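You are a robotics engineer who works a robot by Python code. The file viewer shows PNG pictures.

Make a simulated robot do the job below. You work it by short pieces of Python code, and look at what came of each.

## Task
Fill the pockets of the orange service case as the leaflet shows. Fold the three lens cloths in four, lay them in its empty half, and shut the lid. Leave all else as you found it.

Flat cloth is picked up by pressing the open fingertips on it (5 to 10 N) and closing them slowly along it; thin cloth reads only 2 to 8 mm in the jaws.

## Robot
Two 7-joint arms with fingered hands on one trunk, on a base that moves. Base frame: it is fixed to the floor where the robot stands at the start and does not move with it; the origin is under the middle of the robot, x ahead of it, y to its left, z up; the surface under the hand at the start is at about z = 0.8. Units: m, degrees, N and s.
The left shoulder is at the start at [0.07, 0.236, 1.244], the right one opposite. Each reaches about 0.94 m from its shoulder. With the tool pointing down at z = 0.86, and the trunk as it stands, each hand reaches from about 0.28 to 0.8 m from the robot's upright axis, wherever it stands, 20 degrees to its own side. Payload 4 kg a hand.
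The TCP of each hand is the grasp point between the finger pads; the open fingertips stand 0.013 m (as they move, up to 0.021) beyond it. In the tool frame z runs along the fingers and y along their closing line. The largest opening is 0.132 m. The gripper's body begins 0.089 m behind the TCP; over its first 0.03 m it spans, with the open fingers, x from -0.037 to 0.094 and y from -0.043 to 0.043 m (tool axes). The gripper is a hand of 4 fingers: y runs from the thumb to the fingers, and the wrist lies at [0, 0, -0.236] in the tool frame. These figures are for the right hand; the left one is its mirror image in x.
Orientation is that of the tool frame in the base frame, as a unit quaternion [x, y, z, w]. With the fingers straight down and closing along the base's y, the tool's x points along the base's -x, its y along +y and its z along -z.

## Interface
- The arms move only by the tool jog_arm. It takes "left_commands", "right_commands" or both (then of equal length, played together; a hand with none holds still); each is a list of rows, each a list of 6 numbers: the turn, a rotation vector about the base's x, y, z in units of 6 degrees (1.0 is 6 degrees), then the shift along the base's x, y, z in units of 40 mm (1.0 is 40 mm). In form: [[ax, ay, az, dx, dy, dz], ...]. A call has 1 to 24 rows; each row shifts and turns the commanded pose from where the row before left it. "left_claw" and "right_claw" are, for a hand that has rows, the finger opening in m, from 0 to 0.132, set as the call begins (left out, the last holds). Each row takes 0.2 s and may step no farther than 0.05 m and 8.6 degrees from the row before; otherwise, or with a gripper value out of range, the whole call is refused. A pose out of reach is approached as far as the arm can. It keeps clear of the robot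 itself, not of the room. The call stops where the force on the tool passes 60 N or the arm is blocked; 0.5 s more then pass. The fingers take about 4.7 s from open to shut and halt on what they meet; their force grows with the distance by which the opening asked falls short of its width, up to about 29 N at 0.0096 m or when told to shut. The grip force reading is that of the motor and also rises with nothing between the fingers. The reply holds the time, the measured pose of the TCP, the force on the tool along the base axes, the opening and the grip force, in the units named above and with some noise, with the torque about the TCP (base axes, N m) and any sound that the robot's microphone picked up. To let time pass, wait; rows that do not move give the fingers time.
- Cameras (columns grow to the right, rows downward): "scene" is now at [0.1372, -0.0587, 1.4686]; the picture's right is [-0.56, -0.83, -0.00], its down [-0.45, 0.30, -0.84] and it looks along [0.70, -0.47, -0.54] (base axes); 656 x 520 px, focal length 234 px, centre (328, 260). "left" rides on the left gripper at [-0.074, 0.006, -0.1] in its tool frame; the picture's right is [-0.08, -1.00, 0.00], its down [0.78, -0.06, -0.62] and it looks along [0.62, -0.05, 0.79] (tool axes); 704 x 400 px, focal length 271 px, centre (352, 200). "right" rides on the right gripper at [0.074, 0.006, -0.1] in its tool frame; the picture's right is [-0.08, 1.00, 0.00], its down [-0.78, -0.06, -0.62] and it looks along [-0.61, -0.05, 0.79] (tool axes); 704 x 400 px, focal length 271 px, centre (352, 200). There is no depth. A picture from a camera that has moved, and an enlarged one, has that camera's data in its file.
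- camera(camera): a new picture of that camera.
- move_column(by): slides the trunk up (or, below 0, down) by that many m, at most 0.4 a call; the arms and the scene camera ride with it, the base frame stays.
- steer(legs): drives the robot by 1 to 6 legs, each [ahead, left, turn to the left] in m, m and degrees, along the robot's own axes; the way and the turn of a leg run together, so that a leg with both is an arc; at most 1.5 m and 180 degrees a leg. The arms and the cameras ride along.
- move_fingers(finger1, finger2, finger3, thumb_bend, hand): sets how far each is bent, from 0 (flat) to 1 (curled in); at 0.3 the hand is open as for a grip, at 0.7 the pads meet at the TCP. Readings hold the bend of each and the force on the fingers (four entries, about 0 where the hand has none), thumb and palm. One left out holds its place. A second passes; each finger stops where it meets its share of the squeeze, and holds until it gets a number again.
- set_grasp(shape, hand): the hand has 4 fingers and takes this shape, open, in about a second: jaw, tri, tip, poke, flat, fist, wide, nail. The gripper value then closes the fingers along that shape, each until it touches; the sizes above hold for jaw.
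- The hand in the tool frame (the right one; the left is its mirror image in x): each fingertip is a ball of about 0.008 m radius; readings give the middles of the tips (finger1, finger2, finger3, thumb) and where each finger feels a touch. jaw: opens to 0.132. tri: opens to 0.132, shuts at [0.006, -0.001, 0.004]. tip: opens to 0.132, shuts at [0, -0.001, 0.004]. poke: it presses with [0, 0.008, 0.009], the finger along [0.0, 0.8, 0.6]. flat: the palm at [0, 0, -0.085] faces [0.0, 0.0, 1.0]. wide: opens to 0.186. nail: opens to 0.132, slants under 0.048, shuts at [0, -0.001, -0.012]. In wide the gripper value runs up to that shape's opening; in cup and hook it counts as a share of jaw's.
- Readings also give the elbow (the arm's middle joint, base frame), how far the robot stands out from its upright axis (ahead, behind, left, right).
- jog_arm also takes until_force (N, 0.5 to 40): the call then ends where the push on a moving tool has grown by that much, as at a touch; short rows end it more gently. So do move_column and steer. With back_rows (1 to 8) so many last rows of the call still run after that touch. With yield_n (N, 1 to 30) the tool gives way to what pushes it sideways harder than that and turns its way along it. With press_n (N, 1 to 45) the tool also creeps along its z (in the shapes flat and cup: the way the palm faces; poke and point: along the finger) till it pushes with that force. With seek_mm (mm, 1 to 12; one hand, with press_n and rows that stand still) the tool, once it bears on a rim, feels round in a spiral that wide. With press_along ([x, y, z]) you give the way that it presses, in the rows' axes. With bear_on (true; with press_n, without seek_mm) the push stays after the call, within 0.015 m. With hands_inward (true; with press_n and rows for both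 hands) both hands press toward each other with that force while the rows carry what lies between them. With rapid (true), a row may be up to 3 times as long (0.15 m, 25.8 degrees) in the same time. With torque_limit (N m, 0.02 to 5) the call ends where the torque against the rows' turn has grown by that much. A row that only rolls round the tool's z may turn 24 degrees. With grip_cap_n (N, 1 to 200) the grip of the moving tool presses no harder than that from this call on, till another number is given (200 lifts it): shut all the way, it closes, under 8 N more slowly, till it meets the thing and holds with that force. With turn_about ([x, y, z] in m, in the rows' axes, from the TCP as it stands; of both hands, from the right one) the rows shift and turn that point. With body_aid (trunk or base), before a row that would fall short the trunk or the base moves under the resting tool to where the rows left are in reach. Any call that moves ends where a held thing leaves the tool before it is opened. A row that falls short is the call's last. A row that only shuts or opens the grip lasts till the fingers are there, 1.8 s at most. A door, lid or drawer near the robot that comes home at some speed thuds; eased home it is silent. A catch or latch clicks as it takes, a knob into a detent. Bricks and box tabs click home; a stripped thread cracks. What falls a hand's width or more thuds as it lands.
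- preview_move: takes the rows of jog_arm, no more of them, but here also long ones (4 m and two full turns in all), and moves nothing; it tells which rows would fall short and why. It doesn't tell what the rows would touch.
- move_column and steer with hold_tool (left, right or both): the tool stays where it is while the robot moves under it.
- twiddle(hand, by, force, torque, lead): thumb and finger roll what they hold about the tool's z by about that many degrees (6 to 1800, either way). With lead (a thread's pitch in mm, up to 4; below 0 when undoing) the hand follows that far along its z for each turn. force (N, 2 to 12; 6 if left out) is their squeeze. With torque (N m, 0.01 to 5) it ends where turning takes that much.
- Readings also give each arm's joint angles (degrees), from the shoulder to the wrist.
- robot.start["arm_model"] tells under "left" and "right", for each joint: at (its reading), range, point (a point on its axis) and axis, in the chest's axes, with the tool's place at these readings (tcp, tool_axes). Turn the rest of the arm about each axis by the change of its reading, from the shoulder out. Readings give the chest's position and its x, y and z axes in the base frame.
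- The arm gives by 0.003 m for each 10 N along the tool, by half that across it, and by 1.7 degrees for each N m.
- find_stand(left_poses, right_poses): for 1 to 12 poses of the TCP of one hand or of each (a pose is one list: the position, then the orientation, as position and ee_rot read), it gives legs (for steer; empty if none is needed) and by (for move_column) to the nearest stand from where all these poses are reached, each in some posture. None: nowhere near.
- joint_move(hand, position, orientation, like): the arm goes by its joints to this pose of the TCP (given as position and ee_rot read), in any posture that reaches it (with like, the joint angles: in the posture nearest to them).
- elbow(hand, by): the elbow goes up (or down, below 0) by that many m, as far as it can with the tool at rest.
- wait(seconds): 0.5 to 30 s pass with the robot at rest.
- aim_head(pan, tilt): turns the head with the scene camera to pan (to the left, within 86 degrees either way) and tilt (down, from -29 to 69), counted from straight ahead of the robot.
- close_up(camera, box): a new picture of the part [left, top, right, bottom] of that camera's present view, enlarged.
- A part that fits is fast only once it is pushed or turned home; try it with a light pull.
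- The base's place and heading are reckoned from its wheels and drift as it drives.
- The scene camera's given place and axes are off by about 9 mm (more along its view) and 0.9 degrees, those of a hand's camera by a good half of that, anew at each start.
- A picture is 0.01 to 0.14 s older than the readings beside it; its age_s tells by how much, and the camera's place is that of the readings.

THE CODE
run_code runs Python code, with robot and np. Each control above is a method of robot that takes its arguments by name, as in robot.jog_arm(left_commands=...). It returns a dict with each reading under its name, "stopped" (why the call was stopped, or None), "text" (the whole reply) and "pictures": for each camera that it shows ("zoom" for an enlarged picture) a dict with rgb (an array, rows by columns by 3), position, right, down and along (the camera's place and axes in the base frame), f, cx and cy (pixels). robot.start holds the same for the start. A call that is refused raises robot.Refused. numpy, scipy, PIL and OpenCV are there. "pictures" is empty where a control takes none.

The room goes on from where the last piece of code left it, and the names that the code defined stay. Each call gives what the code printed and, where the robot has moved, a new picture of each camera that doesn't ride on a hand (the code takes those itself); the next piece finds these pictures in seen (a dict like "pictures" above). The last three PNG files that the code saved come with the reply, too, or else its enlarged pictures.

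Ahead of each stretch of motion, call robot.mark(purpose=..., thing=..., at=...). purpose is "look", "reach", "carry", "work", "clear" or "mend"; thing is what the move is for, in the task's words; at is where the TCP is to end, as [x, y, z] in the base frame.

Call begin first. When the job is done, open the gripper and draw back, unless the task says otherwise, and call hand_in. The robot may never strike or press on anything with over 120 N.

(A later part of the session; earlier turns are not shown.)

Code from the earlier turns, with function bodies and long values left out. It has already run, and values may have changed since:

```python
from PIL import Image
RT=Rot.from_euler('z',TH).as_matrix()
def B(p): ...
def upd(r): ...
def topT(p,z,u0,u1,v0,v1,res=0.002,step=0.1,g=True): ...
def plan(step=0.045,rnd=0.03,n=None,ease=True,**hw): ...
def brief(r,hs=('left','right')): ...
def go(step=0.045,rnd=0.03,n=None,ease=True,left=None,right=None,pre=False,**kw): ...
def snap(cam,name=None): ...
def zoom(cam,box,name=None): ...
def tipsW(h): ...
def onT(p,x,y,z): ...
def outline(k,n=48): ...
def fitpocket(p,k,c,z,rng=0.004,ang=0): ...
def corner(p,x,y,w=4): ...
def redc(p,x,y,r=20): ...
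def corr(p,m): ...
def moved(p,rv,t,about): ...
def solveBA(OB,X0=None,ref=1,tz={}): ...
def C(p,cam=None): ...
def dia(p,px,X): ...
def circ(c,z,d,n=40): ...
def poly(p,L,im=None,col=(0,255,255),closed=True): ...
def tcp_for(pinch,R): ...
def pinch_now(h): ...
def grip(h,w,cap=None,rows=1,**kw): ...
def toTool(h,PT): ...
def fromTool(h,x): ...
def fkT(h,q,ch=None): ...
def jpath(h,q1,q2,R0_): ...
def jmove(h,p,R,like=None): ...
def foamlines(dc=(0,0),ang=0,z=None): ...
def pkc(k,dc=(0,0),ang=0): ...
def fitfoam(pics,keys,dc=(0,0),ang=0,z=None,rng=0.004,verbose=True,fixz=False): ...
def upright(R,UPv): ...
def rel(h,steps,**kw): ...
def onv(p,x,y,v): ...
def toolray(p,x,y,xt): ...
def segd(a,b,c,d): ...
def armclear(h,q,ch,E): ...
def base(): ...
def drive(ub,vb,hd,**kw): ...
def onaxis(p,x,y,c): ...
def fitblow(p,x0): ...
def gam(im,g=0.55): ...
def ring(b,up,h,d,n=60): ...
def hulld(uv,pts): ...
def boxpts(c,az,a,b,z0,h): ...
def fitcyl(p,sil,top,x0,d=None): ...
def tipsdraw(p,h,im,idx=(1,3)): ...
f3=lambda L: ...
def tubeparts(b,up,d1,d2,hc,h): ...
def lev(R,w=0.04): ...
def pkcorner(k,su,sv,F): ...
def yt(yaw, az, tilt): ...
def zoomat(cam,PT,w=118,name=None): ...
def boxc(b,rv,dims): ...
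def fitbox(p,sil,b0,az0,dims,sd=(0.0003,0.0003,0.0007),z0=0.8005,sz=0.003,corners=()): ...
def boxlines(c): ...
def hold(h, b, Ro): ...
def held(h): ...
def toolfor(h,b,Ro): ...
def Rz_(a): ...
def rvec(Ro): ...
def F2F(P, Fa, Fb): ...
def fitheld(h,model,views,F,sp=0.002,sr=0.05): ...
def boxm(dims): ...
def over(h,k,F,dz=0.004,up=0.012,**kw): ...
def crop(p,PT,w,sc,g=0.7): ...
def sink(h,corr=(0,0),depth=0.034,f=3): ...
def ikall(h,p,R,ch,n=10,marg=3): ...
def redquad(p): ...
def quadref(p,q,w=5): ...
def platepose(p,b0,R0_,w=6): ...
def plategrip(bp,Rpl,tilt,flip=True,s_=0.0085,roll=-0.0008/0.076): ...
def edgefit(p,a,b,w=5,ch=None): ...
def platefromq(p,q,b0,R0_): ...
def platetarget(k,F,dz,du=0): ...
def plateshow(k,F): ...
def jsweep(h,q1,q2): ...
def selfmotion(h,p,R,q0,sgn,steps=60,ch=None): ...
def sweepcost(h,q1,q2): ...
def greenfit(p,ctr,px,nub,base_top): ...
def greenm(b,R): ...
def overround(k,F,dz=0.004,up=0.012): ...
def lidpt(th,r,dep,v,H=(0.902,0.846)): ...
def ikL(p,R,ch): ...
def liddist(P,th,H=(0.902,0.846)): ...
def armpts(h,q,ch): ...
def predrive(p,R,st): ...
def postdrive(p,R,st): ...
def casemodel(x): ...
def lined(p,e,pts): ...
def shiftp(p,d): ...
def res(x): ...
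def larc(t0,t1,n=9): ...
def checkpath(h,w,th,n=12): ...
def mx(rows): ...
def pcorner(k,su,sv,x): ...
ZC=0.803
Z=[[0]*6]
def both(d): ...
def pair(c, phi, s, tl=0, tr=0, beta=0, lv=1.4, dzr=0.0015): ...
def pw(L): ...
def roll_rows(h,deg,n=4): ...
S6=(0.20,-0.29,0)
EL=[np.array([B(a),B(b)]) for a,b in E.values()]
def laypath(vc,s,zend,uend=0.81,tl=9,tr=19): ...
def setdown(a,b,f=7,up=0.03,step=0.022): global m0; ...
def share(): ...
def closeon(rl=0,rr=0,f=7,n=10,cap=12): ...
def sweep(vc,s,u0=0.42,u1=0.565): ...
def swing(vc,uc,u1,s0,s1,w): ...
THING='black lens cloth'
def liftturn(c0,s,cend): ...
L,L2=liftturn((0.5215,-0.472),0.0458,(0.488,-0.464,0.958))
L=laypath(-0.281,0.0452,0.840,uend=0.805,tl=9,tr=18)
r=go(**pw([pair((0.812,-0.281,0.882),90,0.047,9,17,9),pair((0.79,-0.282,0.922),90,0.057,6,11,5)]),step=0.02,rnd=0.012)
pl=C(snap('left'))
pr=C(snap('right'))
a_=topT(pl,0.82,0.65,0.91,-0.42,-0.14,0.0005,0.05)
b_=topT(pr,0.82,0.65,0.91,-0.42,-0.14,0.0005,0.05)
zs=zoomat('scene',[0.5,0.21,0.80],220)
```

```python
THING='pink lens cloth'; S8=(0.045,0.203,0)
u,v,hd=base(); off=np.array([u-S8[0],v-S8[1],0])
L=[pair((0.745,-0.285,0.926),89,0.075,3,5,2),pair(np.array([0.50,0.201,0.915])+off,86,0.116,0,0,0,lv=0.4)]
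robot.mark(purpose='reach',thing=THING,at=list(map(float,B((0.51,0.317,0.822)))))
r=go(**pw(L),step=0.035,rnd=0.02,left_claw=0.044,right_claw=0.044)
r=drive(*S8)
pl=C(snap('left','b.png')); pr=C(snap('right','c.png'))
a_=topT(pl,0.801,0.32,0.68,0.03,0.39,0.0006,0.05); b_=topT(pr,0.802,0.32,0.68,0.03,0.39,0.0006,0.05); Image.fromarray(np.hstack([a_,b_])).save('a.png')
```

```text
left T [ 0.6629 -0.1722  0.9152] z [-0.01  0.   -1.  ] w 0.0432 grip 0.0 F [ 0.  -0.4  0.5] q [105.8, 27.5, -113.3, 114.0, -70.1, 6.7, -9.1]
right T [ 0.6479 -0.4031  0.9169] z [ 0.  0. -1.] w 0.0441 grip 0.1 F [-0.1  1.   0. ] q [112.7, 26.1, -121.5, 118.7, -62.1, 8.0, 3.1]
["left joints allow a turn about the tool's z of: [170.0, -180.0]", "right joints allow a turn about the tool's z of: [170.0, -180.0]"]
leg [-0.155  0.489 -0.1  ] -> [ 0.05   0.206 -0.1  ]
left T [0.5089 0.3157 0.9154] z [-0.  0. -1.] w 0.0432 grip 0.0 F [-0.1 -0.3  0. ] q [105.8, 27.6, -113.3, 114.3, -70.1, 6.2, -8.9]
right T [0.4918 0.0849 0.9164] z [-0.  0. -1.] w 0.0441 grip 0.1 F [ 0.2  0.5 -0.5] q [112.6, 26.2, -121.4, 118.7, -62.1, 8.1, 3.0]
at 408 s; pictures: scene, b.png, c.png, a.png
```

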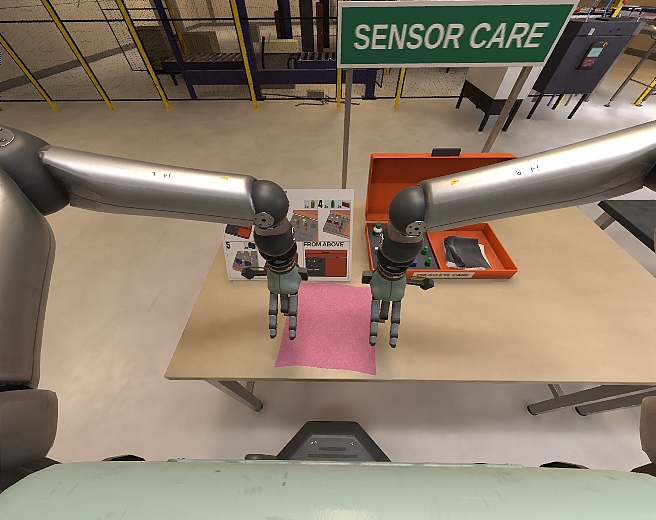

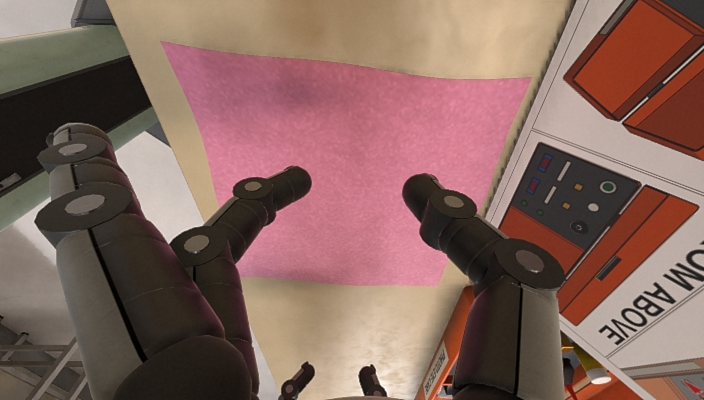

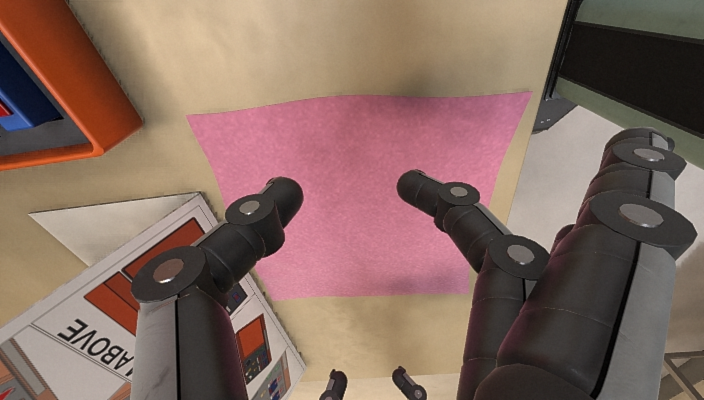

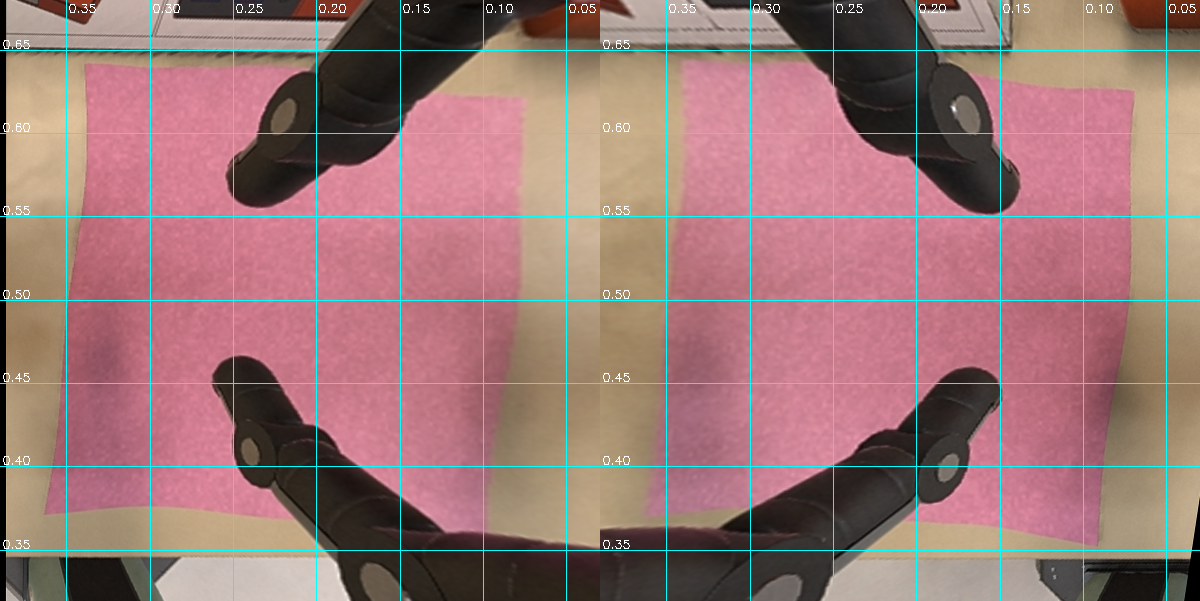

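```python
a,b=pair((0.498,0.211,0.822),86.3,0.1162,0,0,0,lv=0.5)
print(a[0],b[0]); setdown(a,b)
pl=C(snap('left','b.png')); pr=C(snap('right','c.png'))
```

```text
[0.5055 0.327  0.822 ] [0.4905 0.095  0.8235]
left T [0.5048 0.329  0.8221] z [-0.  0. -1.] w 0.0432 grip 0.0 F [-0.1 -0.1  0.3] q [95.4, 27.1, -118.5, 109.2, -64.0, -3.8, -13.4]
right T [0.4897 0.0966 0.8242] z [-0.01  0.   -1.  ] w 0.0441 grip 0.0 F [ 0.3  1.  -0.3] q [101.4, 21.4, -126.3, 111.8, -56.3, -1.0, 0.1]
["left joints allow a turn about the tool's z of: [170.0, -190.0]", "right joints allow a turn about the tool's z of: [180.0, -180.0]"]
left T [0.5045 0.3286 0.8118] z [-0.01  0.   -1.  ] w 0.0444 grip 0.0 F [-0.4  0.2  6.9] q [94.1, 26.7, -118.9, 107.9, -63.3, -4.4, -14.2]
right T [0.4894 0.0964 0.8133] z [-0.01  0.   -1.  ] w 0.0444 grip 0.2 F [-0.4 -0.3  8.1] q [100.0, 21.1, -126.8, 110.7, -55.7, -2.1, -0.6]
["left joints allow a turn about the tool's z of: [160.0, -190.0]", "right joints allow a turn about the tool's z of: [180.0, -180.0]"]
left finger share 0.68 [0.0, 0.1, 0.1, 0.0, 0.0, 0.0] [[0.4741, 0.3305, 0.8062], [0.5362, 0.3261, 0.8075]]
right finger share 0.18 [0.0, 0.0, 0.0, 0.0, 0.0, 0.0] [[0.4593, 0.0985, 0.8089], [0.5205, 0.0945, 0.8106]]
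at 412 s; pictures: scene, b.png, c.png
```

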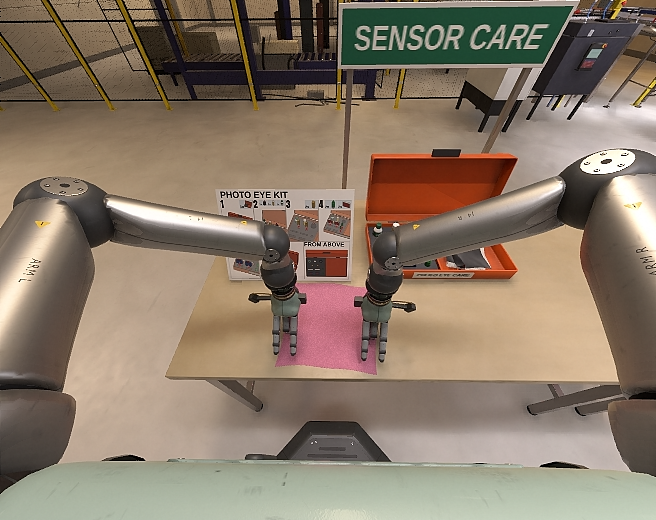

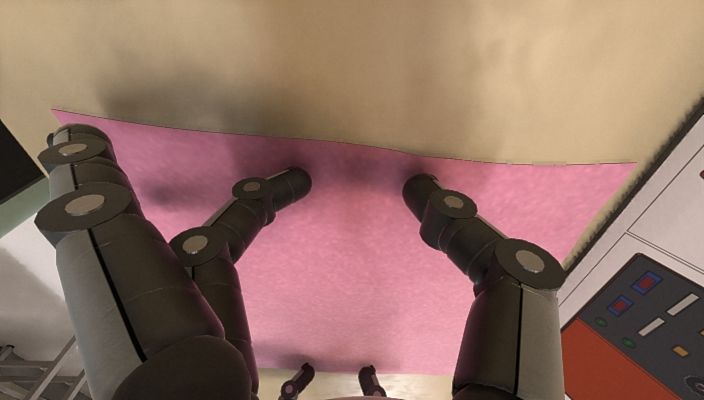

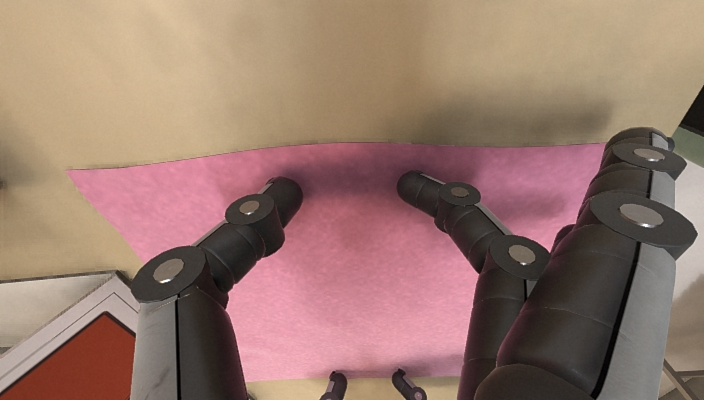

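```python
robot.mark(purpose='work',thing=THING,at=list(map(float,B((0.395,0.327,0.958)))))
closeon(-0.15,0.35,f=7,n=13)
pl=C(snap('left','b.png')); pr=C(snap('right','c.png'))
a_=topT(pl,0.801,0.32,0.68,0.03,0.39,0.0006,0.05); b_=topT(pr,0.802,0.32,0.68,0.03,0.39,0.0006,0.05); Image.fromarray(np.hstack([a_,b_])).save('a.png')
```

```text
left T [0.5053 0.3281 0.8124] z [-0.01  0.   -1.  ] w 0.0017 grip 11.7 F [ 0.2 -0.5  5. ] q [94.1, 26.7, -118.7, 107.8, -63.3, -4.3, -14.5]
right T [0.4908 0.097  0.814 ] z [-0.  0. -1.] w 0.0 grip 12.3 F [0.8 1.3 5.7] q [100.1, 21.1, -126.7, 110.7, -55.7, -2.1, -0.6]
["left joints allow a turn about the tool's z of: [160.0, -190.0]", "right joints allow a turn about the tool's z of: [180.0, -180.0]"]
[0.0, 0.0, 0.1, 0.0, 0.0, 0.1] [[-0.0225, 0.0934, -0.0036], [-0.0001, 0.0069, 0.0048], [0.0225, 0.0945, -0.0052], [0.0004, -0.0097, 0.0035]]
[0.1, 0.0, 0.0, 0.1, 0.0, 0.0] [[0.0227, 0.0877, 0.0002], [-0.0005, 0.0067, 0.0062], [-0.023, 0.0928, -0.003], [-0.0002, -0.0099, 0.0046]]
at 415 s; pictures: scene, b.png, c.png, a.png
```

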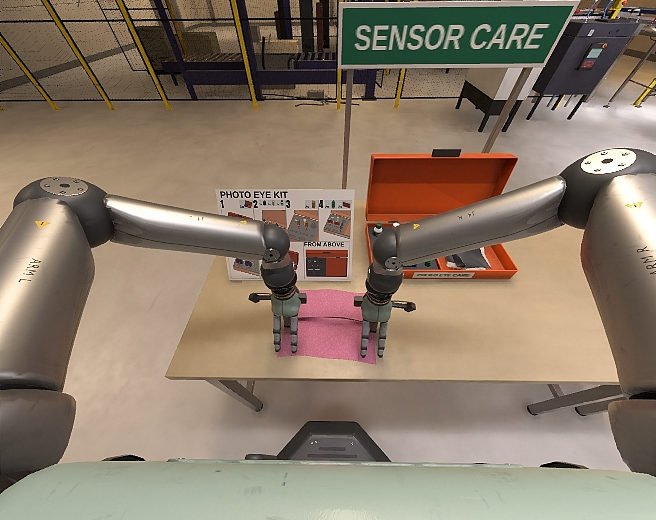

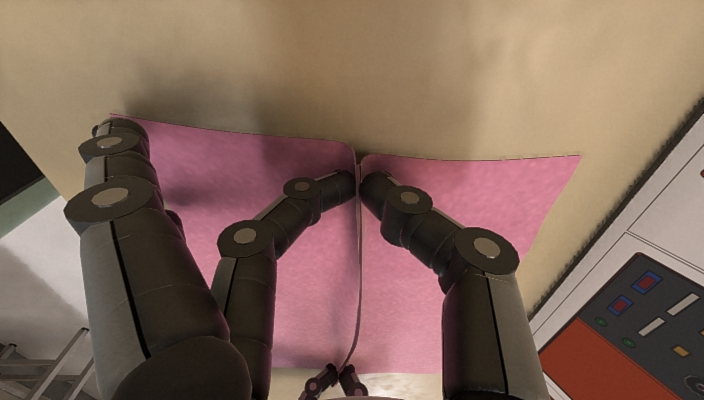

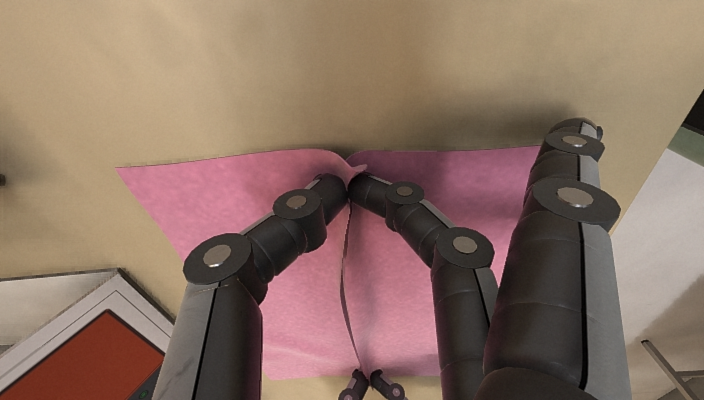

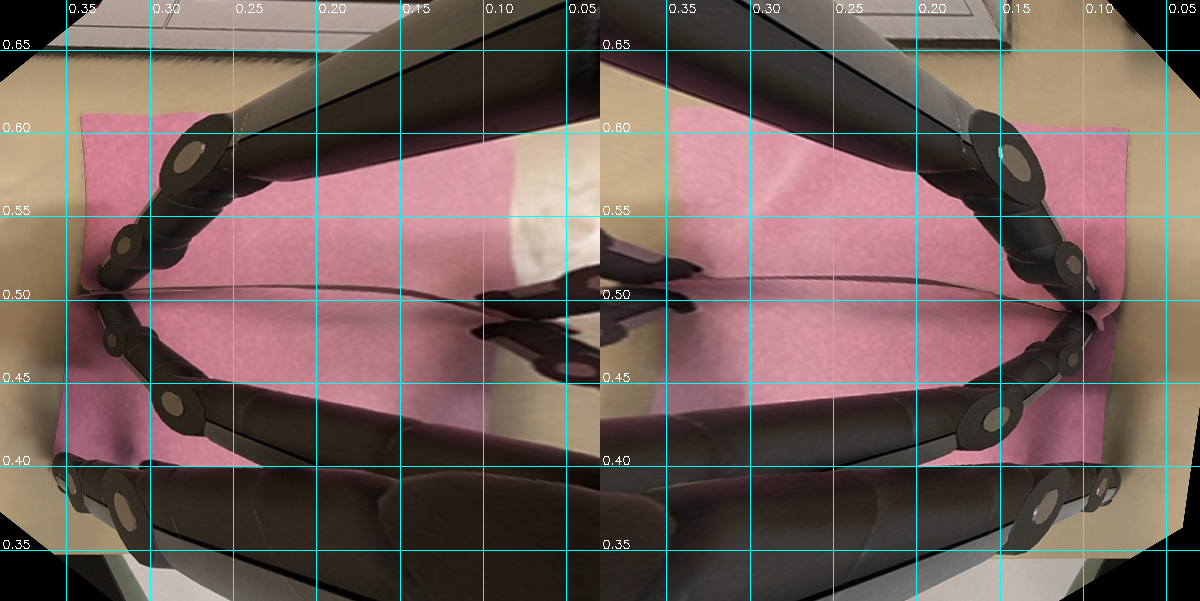

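```python
L=[pair((0.497,0.2125,0.845),86.3,0.1162,lv=0.4),pair((0.455,0.212,0.915),88,0.1168,lv=0.4),pair((0.40,0.211,0.958),90,0.117,lv=0.4)]
go(**pw(L),step=0.016,rnd=0.02,pre=True)
r=go(**pw(L),step=0.016,rnd=0.02)
pl=C(snap('left','b.png')); pr=C(snap('right','c.png')); zs=zoomat('scene',[0.41,0.21,0.87],150,'a.png')
```

```text
14 rows; every row is in reach
left fingertips at the last pose, as now bent (base frame): [[0.408, 0.225, 0.96], [0.481, 0.174, 0.95], [0.391, 0.182, 0.961], [0.497, 0.168, 0.952]]
right fingertips at the last pose, as now bent (base frame): [[0.318, -0.041, 0.957], [0.401, -0.047, 0.951], [0.328, 0.004, 0.96], [0.417, -0.053, 0.952]]
left T [0.3995 0.3287 0.9557] z [-0.01 -0.   -1.  ] w 0.0017 grip 11.6 F [-0.2 -0.4 -0.3] q [113.0, 32.2, -110.0, 137.8, -70.6, 8.0, 13.9]
right T [0.3989 0.0936 0.9569] z [-0.01 -0.01 -1.  ] w 0.0 grip 12.0 F [ 0.2  0.6 -0.4] q [117.8, 27.2, -114.7, 136.8, -64.9, 9.4, 15.8]
["left joints allow a turn about the tool's z of: [180.0, -160.0]", "right joints allow a turn about the tool's z of: [150.0, -190.0]"]
at 418 s; pictures: scene, b.png, c.png, a.png
```

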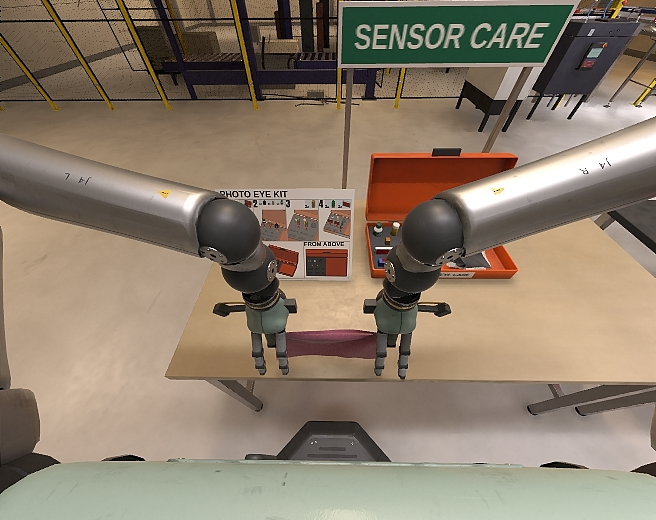

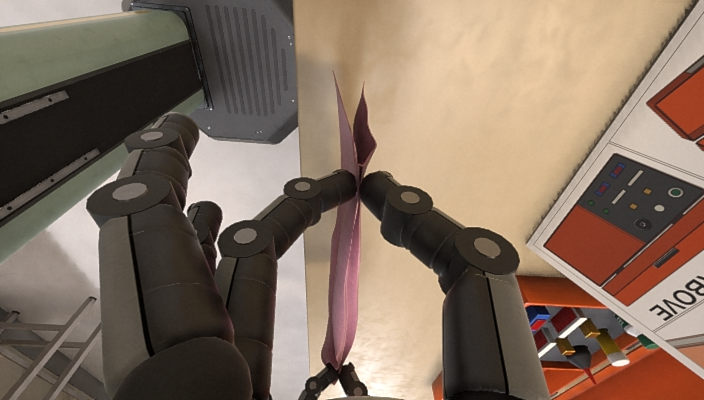

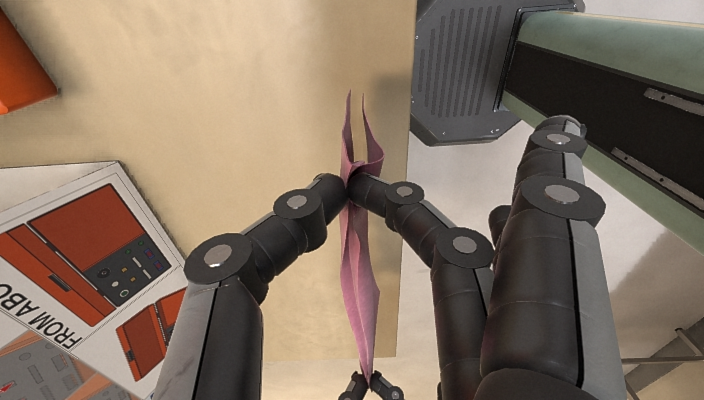

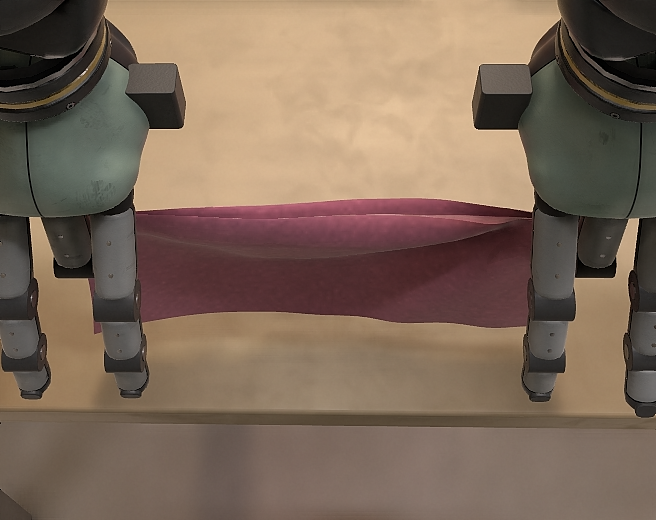

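```python
L=sweep(0.211,0.118,0.40,0.542)
robot.mark(purpose='work',thing=THING,at=list(map(float,B(L[-1][0][0]))))
r=go(**pw(L),step=0.014,rnd=0.012)
zs=zoomat('scene',[0.48,0.21,0.81],110); Image.fromarray(topT(zs,ZC,0.38,0.60,0.045,0.375,0.0004,0.05)).save('a.png')
z=zoom('left',[160,50,460,220],'b.png'); z=zoom('right',[260,60,560,230],'c.png')
```

```text
left T [0.5428 0.3289 0.8267] z [-0.35  0.   -0.94] w 0.0017 grip 11.9 F [-0.4 -1.3  0.2] q [95.4, 15.3, -123.7, 79.4, -68.5, 28.8, -27.5]
right T [0.5431 0.0934 0.8287] z [-0.35 -0.   -0.94] w 0.0 grip 12.1 F [ 0.2  1.6 -0.7] q [97.0, 12.4, -126.5, 79.2, -65.3, 31.4, -25.0]
["left joints allow a turn about the tool's z of: [160.0, -200.0]", "right joints allow a turn about the tool's z of: [200.0, -160.0]"]
at 422 s; pictures: scene, a.png, b.png, c.png
```

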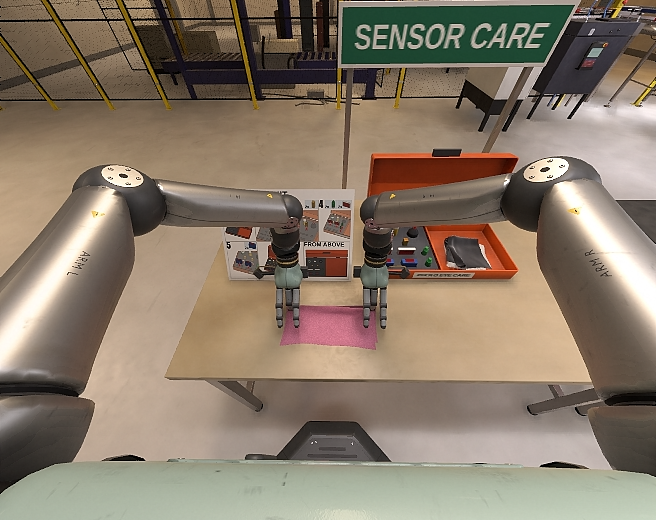

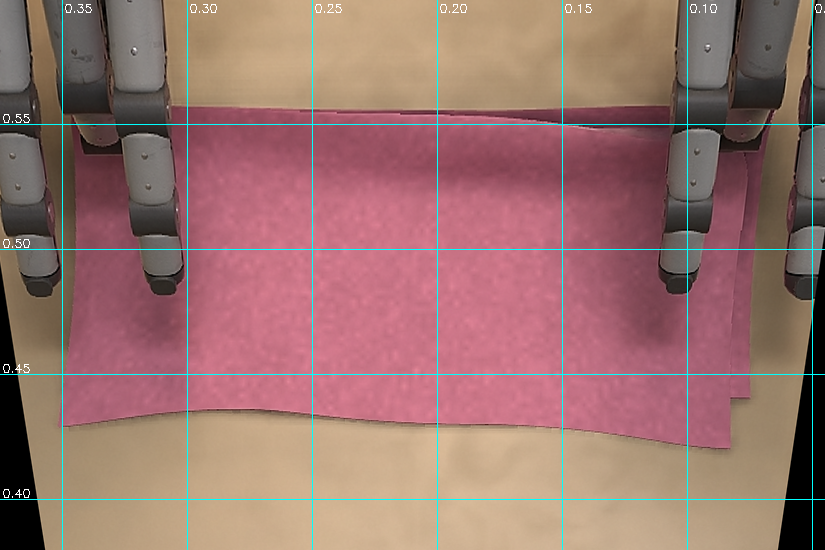

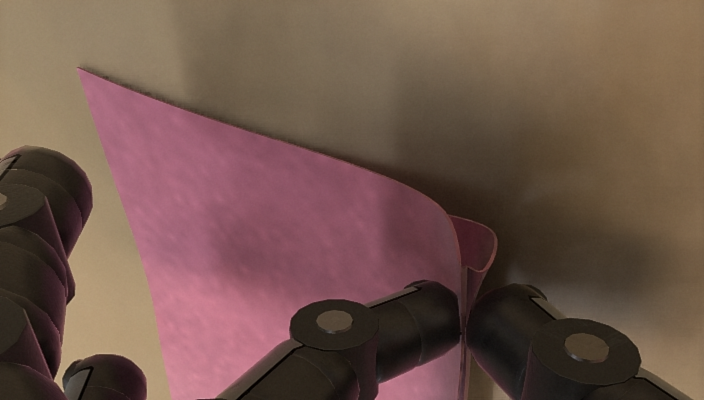

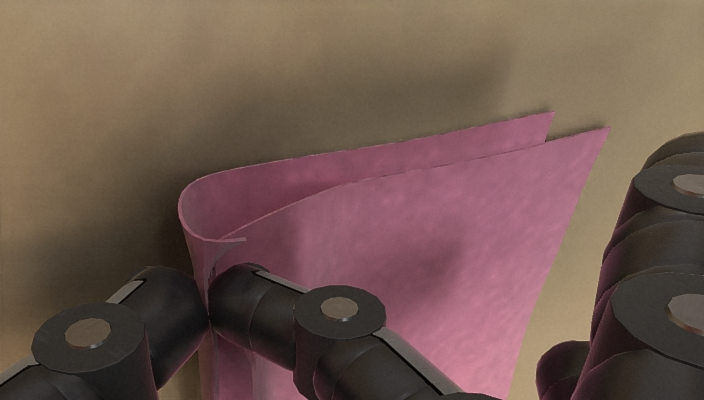

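```python
robot.mark(purpose='clear',thing=THING,at=list(map(float,B((0.55,0.329,0.862)))))
r=upd(robot.jog_arm(left_commands=Z*4,right_commands=Z*4,left_claw=0.056,right_claw=0.056))
vc=0.213
L=[pair((0.55,0.211,0.862),90,0.118,beta=16,lv=0.4),pair((0.518,vc,0.88),50,0.085,4,8,6,lv=0.4),pair((0.502,vc,0.868),10,0.049,8,15,lv=0.4),pair((0.502,vc,0.845),0,0.041,9,17,lv=0.4,dzr=0.001)]
robot.mark(purpose='reach',thing=THING,at=list(map(float,B(L[-1][0][0]))))
go(**pw(L),step=0.033,rnd=0.015,pre=True)
r=go(**pw(L),step=0.033,rnd=0.015)
pl=C(snap('left','b.png')); pr=C(snap('right','c.png'))
a_=topT(pl,0.803,0.38,0.60,0.045,0.375,0.0005,0.05); b_=topT(pr,0.804,0.38,0.60,0.045,0.375,0.0005,0.05); Image.fromarray(np.hstack([a_,b_])).save('a.png')
print((tipsW('left')@RT).round(4),(tipsW('right')@RT).round(4))
```

```text
16 rows; every row is in reach
left fingertips at the last pose, as now bent (base frame): [[0.639, 0.098, 0.85], [0.594, 0.049, 0.839], [0.598, 0.116, 0.86], [0.569, -0.021, 0.84]]
right fingertips at the last pose, as now bent (base frame): [[0.516, 0.146, 0.851], [0.519, 0.075, 0.841], [0.557, 0.13, 0.863], [0.494, 0.007, 0.841]]
left T [0.5421 0.2135 0.8442] z [-0.16  0.01 -0.99] w 0.0554 grip 0.1 F [-0.2 -0.2  0.6] q [103.3, 1.4, -128.3, 86.2, -54.4, 24.5, -94.9]
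right T [0.4604 0.2121 0.8454] z [ 0.3   0.01 -0.95] w 0.056 grip 0.1 F [ 0.2  0.7 -0.1] q [95.7, 3.1, -115.1, 117.2, -71.7, -22.3, 112.6]
["left joints allow a turn about the tool's z of: [90.0, -280.0]", "right joints allow a turn about the tool's z of: [60.0, -290.0]"]
[[0.567  0.3153 0.8528]
 [0.5412 0.2493 0.8387]
 [0.5214 0.3151 0.8603]
 [0.5418 0.1757 0.8395]] [[0.4344 0.3132 0.8504]
 [0.4614 0.2476 0.8409]
 [0.4777 0.3142 0.8628]
 [0.4617 0.1756 0.8411]]
at 428 s; pictures: scene, b.png, c.png, a.png
```

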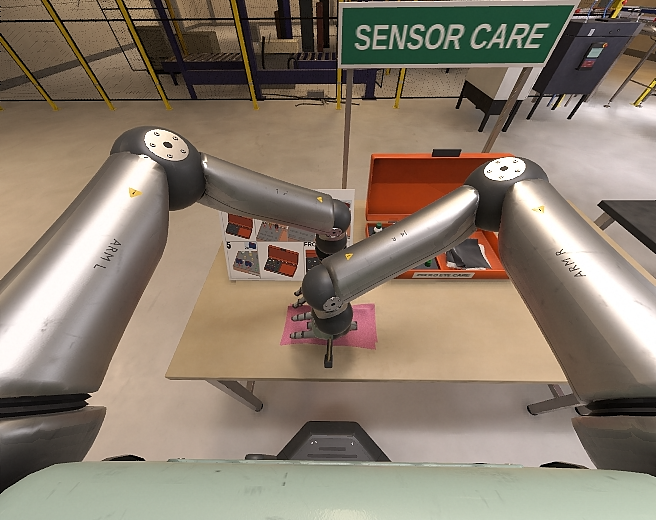

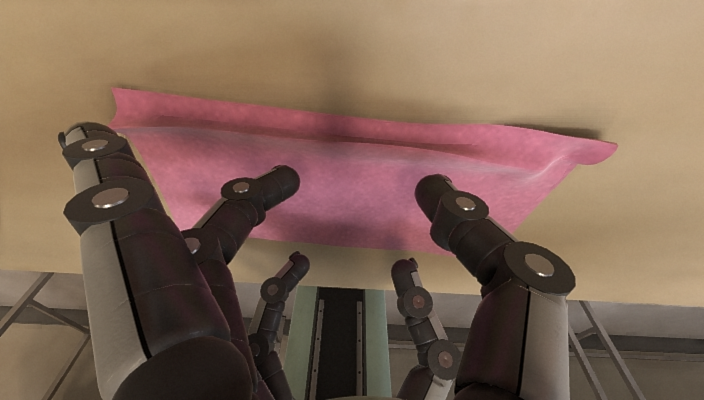

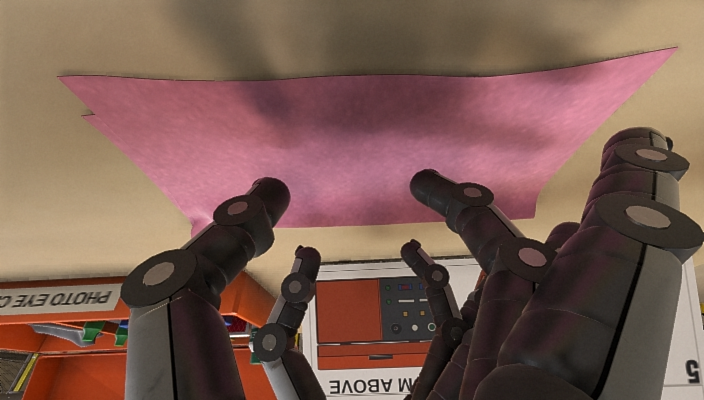

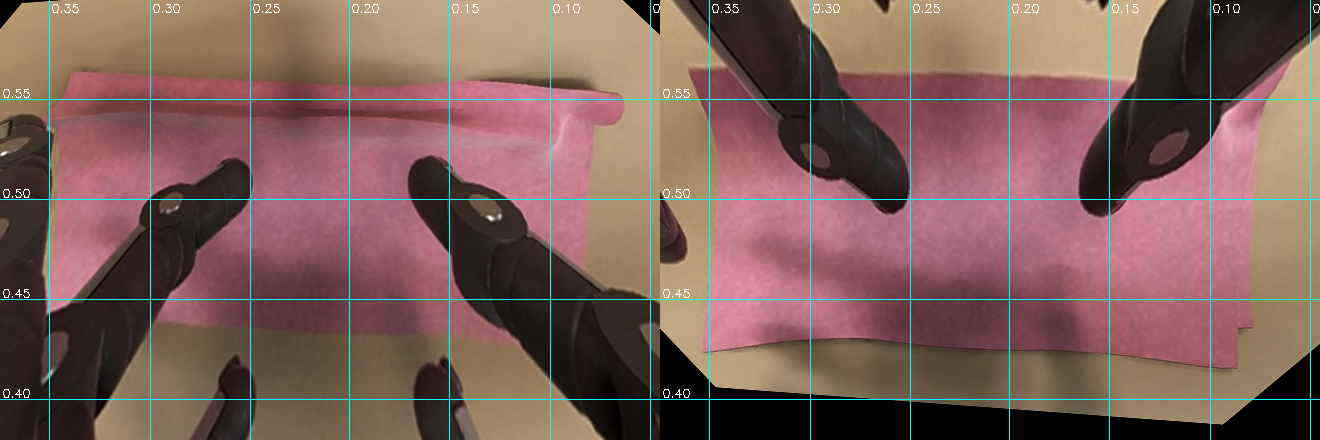

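```python
a,b=pair((0.498,0.2145,0.823),-3.5,0.042,9,17,lv=0.4,dzr=0.001)
robot.mark(purpose='work',thing=THING,at=list(map(float,B(a[0]-[0,0,0.008]))))
setdown(a,b,f=8,up=0.01,step=0.012)
pl=C(snap('left','b.png')); pr=C(snap('right','c.png'))
```

```text
left T [0.5407 0.2119 0.8227] z [-0.15  0.02 -0.99] w 0.0554 grip 0.0 F [-0.1 -0.3  0.1] q [101.4, 0.3, -129.9, 84.9, -52.7, 23.2, -97.9]
right T [0.4563 0.2177 0.8242] z [ 0.29 -0.   -0.96] w 0.056 grip 0.1 F [0.  0.9 0. ] q [95.7, -0.1, -118.9, 114.9, -68.2, -22.2, 116.7]
["left joints allow a turn about the tool's z of: [80.0, -280.0]", "right joints allow a turn about the tool's z of: [60.0, -220.0]"]
left T [0.5405 0.2123 0.8128] z [-0.15  0.02 -0.99] w 0.056 grip 0.0 F [-0.8 -0.2  7.8] q [100.2, -0.4, -130.5, 83.6, -52.4, 22.8, -98.3]
right T [0.4561 0.2178 0.8138] z [ 0.29 -0.01 -0.96] w 0.056 grip 0.1 F [0.9 0.7 8. ] q [94.3, -0.9, -119.8, 113.2, -68.0, -23.0, 116.4]
["left joints allow a turn about the tool's z of: [80.0, -280.0]", "right joints allow a turn about the tool's z of: [60.0, -210.0]"]
left finger share 0.78 [0.1, 0.1, 0.0, 0.0, 0.0, 0.0] [[0.5416, 0.2483, 0.809], [0.5381, 0.1746, 0.8083]]
right finger share 0.05 [0.1, 0.5, 0.1, 0.0, 6.5, 0.0] [[0.4594, 0.2532, 0.8093], [0.4549, 0.1814, 0.8096]]
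at 430 s; pictures: scene, b.png, c.png
```

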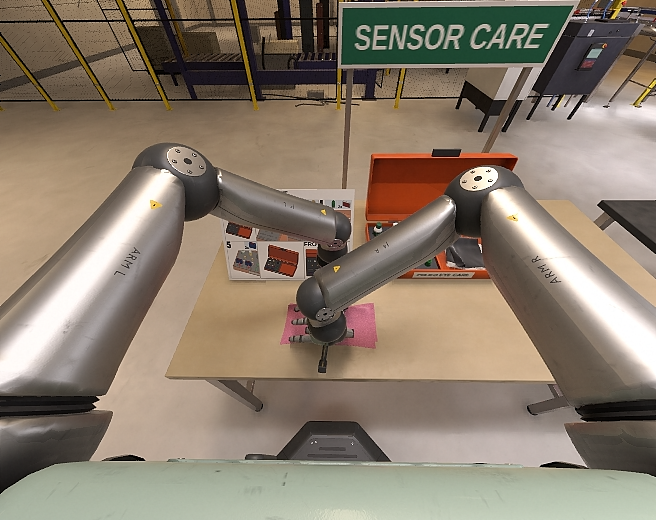

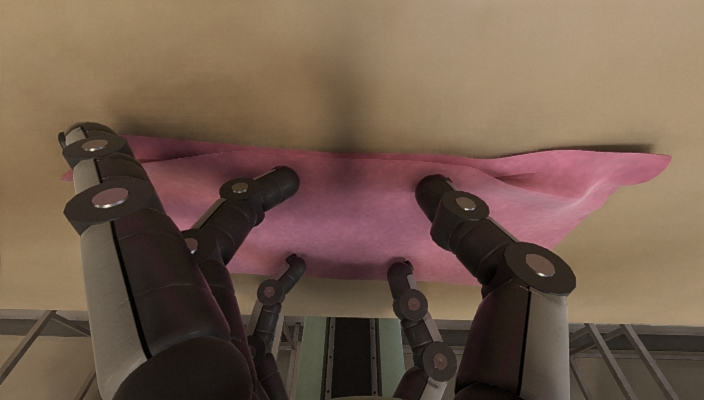

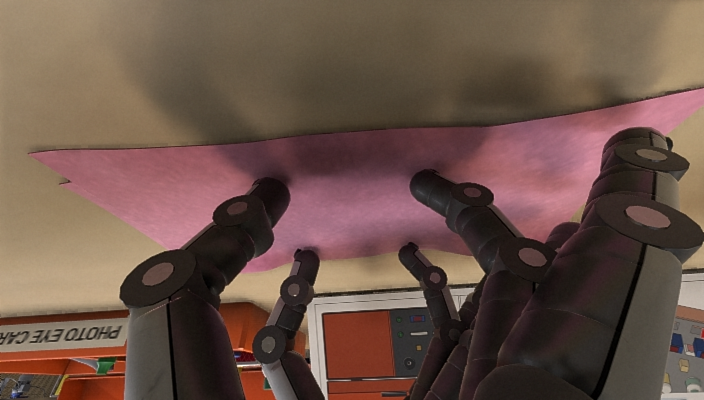

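```python
closeon(-0.25,0.7,f=8,n=14)
pl=C(snap('left','a.png'))
z=zoom('left',[220,90,500,249],'b.png'); z=zoom('right',[220,70,500,229],'c.png')
```

```text
left T [0.5406 0.2102 0.8133] z [-0.15  0.01 -0.99] w 0.0012 grip 11.8 F [-0.3 -1.4  6.1] q [100.1, -0.2, -130.4, 83.6, -52.1, 22.8, -98.4]
right T [0.4552 0.2161 0.8155] z [ 0.29 -0.03 -0.96] w 0.0 grip 6.3 F [-1.4 -2.9 12.1] q [94.5, -1.4, -119.7, 113.1, -68.9, -22.4, 116.8]
["left joints allow a turn about the tool's z of: [80.0, -280.0]", "right joints allow a turn about the tool's z of: [60.0, -200.0]"]
[0.0, 0.1, 0.0, 0.0, 0.1, 0.0] [[-0.0226, 0.096, -0.0056], [0.0003, 0.0095, 0.0049], [0.0222, 0.0965, -0.0072], [-0.0005, -0.0102, 0.0041]]
[0.0, 0.0, 0.1, 0.1, 10.6, 0.0] [[0.0229, 0.1013, -0.0118], [0.0003, 0.0038, 0.0073], [-0.0231, 0.1012, -0.01], [0.0, -0.0151, 0.0053]]
at 433 s; pictures: scene, a.png, b.png, c.png
```

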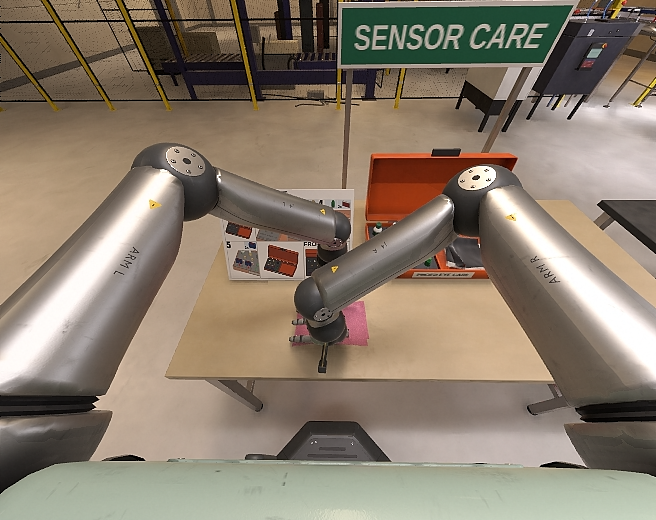

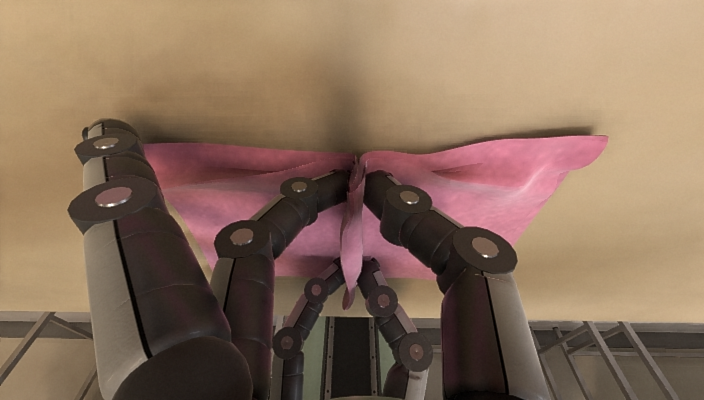

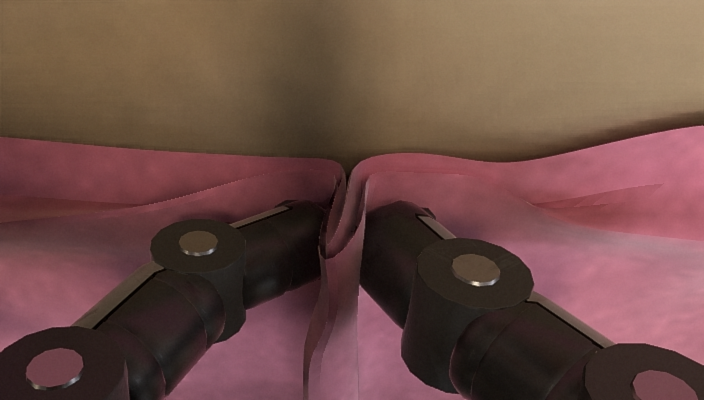

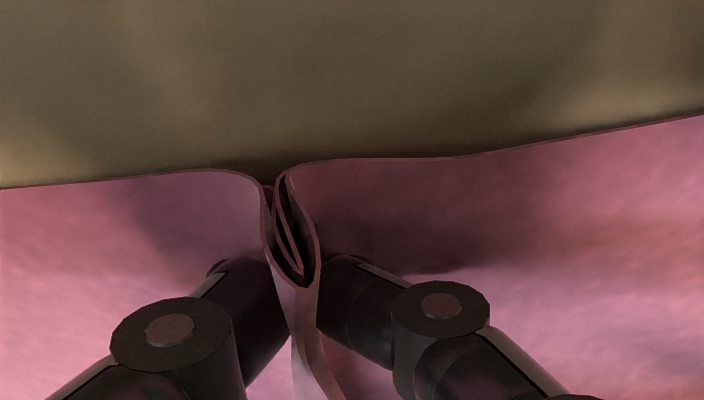

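```python
s3=0.0425
L=[pair((0.498,0.2135,0.86),-3.5,s3,9,17,lv=0.4,dzr=0.001),pair((0.499,0.2135,0.937),-1,s3+0.0003,10,16,lv=0.4,dzr=0.001)]
L2=[pair(np.array([0.499,0.2135,0.955])*(1-t)+np.array([0.47,0.215,0.96])*t,90*t,s3,10-t,16+2*t,lv=0.4,dzr=0.001) for t in np.linspace(0,1,8)[1:]]
go(**pw(L+L2),step=0.03,rnd=0.01,pre=True)
robot.mark(purpose='work',thing=THING,at=list(map(float,B(L[-1][0][0]))))
rows=plan(0.015,0.01,None,True,**pw(L)); rows={k:Z*2+v for k,v in rows.items()}
r=upd(robot.jog_arm(**rows)); brief(r)
pl=C(snap('left','b.png')); pr=C(snap('right','c.png'))
```

```text
24 rows; every row is in reach
left fingertips at the last pose, as now bent (base frame): [[0.451, 0.137, 0.96], [0.521, 0.085, 0.953], [0.435, 0.095, 0.967], [0.539, 0.078, 0.954]]
right fingertips at the last pose, as now bent (base frame): [[0.398, 0.013, 0.963], [0.499, 0.005, 0.951], [0.414, 0.054, 0.975], [0.517, -0.002, 0.952]]
left T [0.542  0.2142 0.934 ] z [-0.18  0.01 -0.98] w 0.0014 grip 12.2 F [-0.2 -0.4  0.2] q [110.7, 5.1, -120.6, 89.3, -63.6, 30.9, -98.1]
right T [0.4568 0.2153 0.9347] z [ 0.27  0.   -0.96] w 0.0 grip 5.2 F [ 0.4  0.9 -0.4] q [110.4, 4.1, -109.7, 123.3, -71.0, -6.9, 118.6]
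["left joints allow a turn about the tool's z of: [90.0, -270.0]", "right joints allow a turn about the tool's z of: [50.0, -300.0]"]
at 436 s; pictures: scene, b.png, c.png
```

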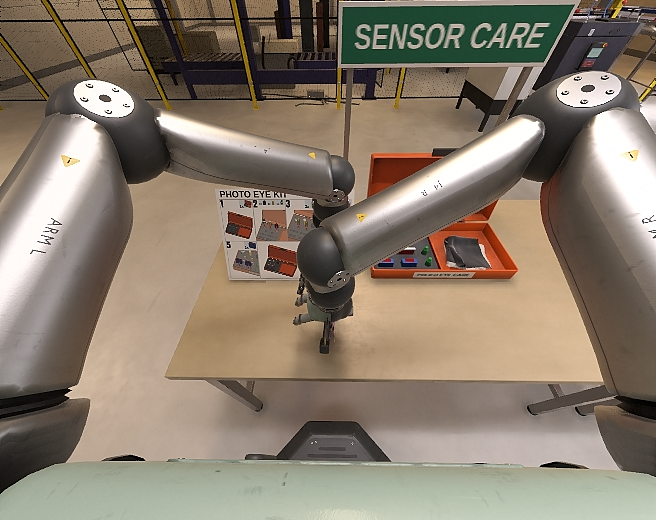

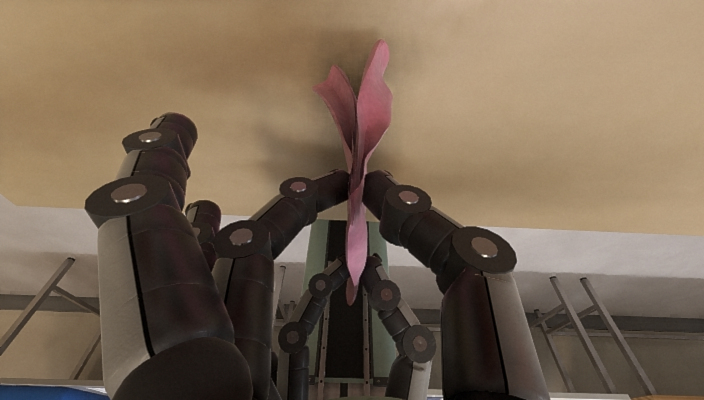

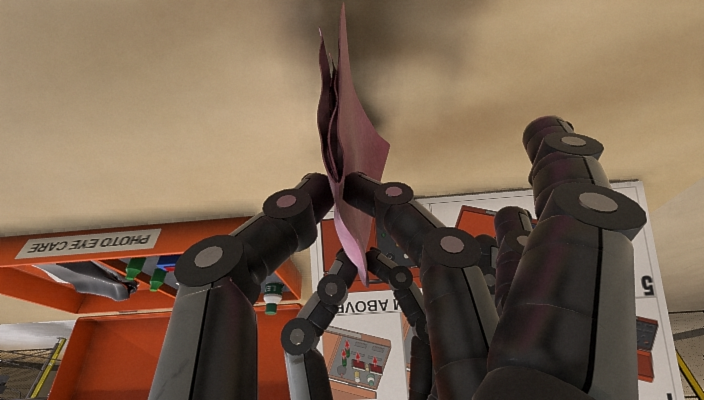

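```python
robot.mark(purpose='carry',thing=THING,at=list(map(float,B((0.805,-0.235,0.85)))))
r=go(**pw(L2),step=0.03,rnd=0.0)
if not r['stopped']: r=drive(*S6)
pl=C(snap('left')); pr=C(snap('right')); zs=zoomat('scene',[0.72,-0.29,0.86],170); Image.fromarray(poly(zs,EL,gam(zs['rgb'],0.8),closed=False)).save('a.png')
Image.fromarray(poly(pl,EL,gam(pl['rgb'],0.8),closed=False)).save('b.png'); Image.fromarray(poly(pr,EL,gam(pr['rgb'],0.8),closed=False)).save('c.png')
```

```text
left T [0.4695 0.2577 0.959 ] z [-0.01 -0.15 -0.99] w 0.0012 grip 12.4 F [ 0.2 -2.1  0. ] q [105.7, 29.1, -104.0, 121.9, -68.5, 8.3, 3.6]
right T [0.4698 0.1732 0.9597] z [-0.01  0.31 -0.95] w 0.0 grip 4.8 F [-0.1  2.8 -0.9] q [112.0, 31.1, -114.3, 123.8, -51.1, 8.7, 2.6]
["left joints allow a turn about the tool's z of: [180.0, -170.0]", "right joints allow a turn about the tool's z of: [170.0, -180.0]"]
leg [ 0.15  -0.496  0.1  ] -> [ 0.2   -0.301 -0.2  ]
left T [ 0.6208 -0.2454  0.96  ] z [-0.01 -0.15 -0.99] w 0.0012 grip 11.6 F [-0.1 -1.8  0.2] q [105.8, 28.9, -104.0, 121.7, -68.7, 8.6, 3.5]
right T [ 0.62   -0.3296  0.9603] z [-0.01  0.31 -0.95] w 0.0 grip 5.4 F [-0.1  2.7 -0.8] q [112.1, 31.1, -114.2, 123.9, -51.1, 8.6, 2.7]
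at 443 s; pictures: scene, a.png, b.png, c.png
```

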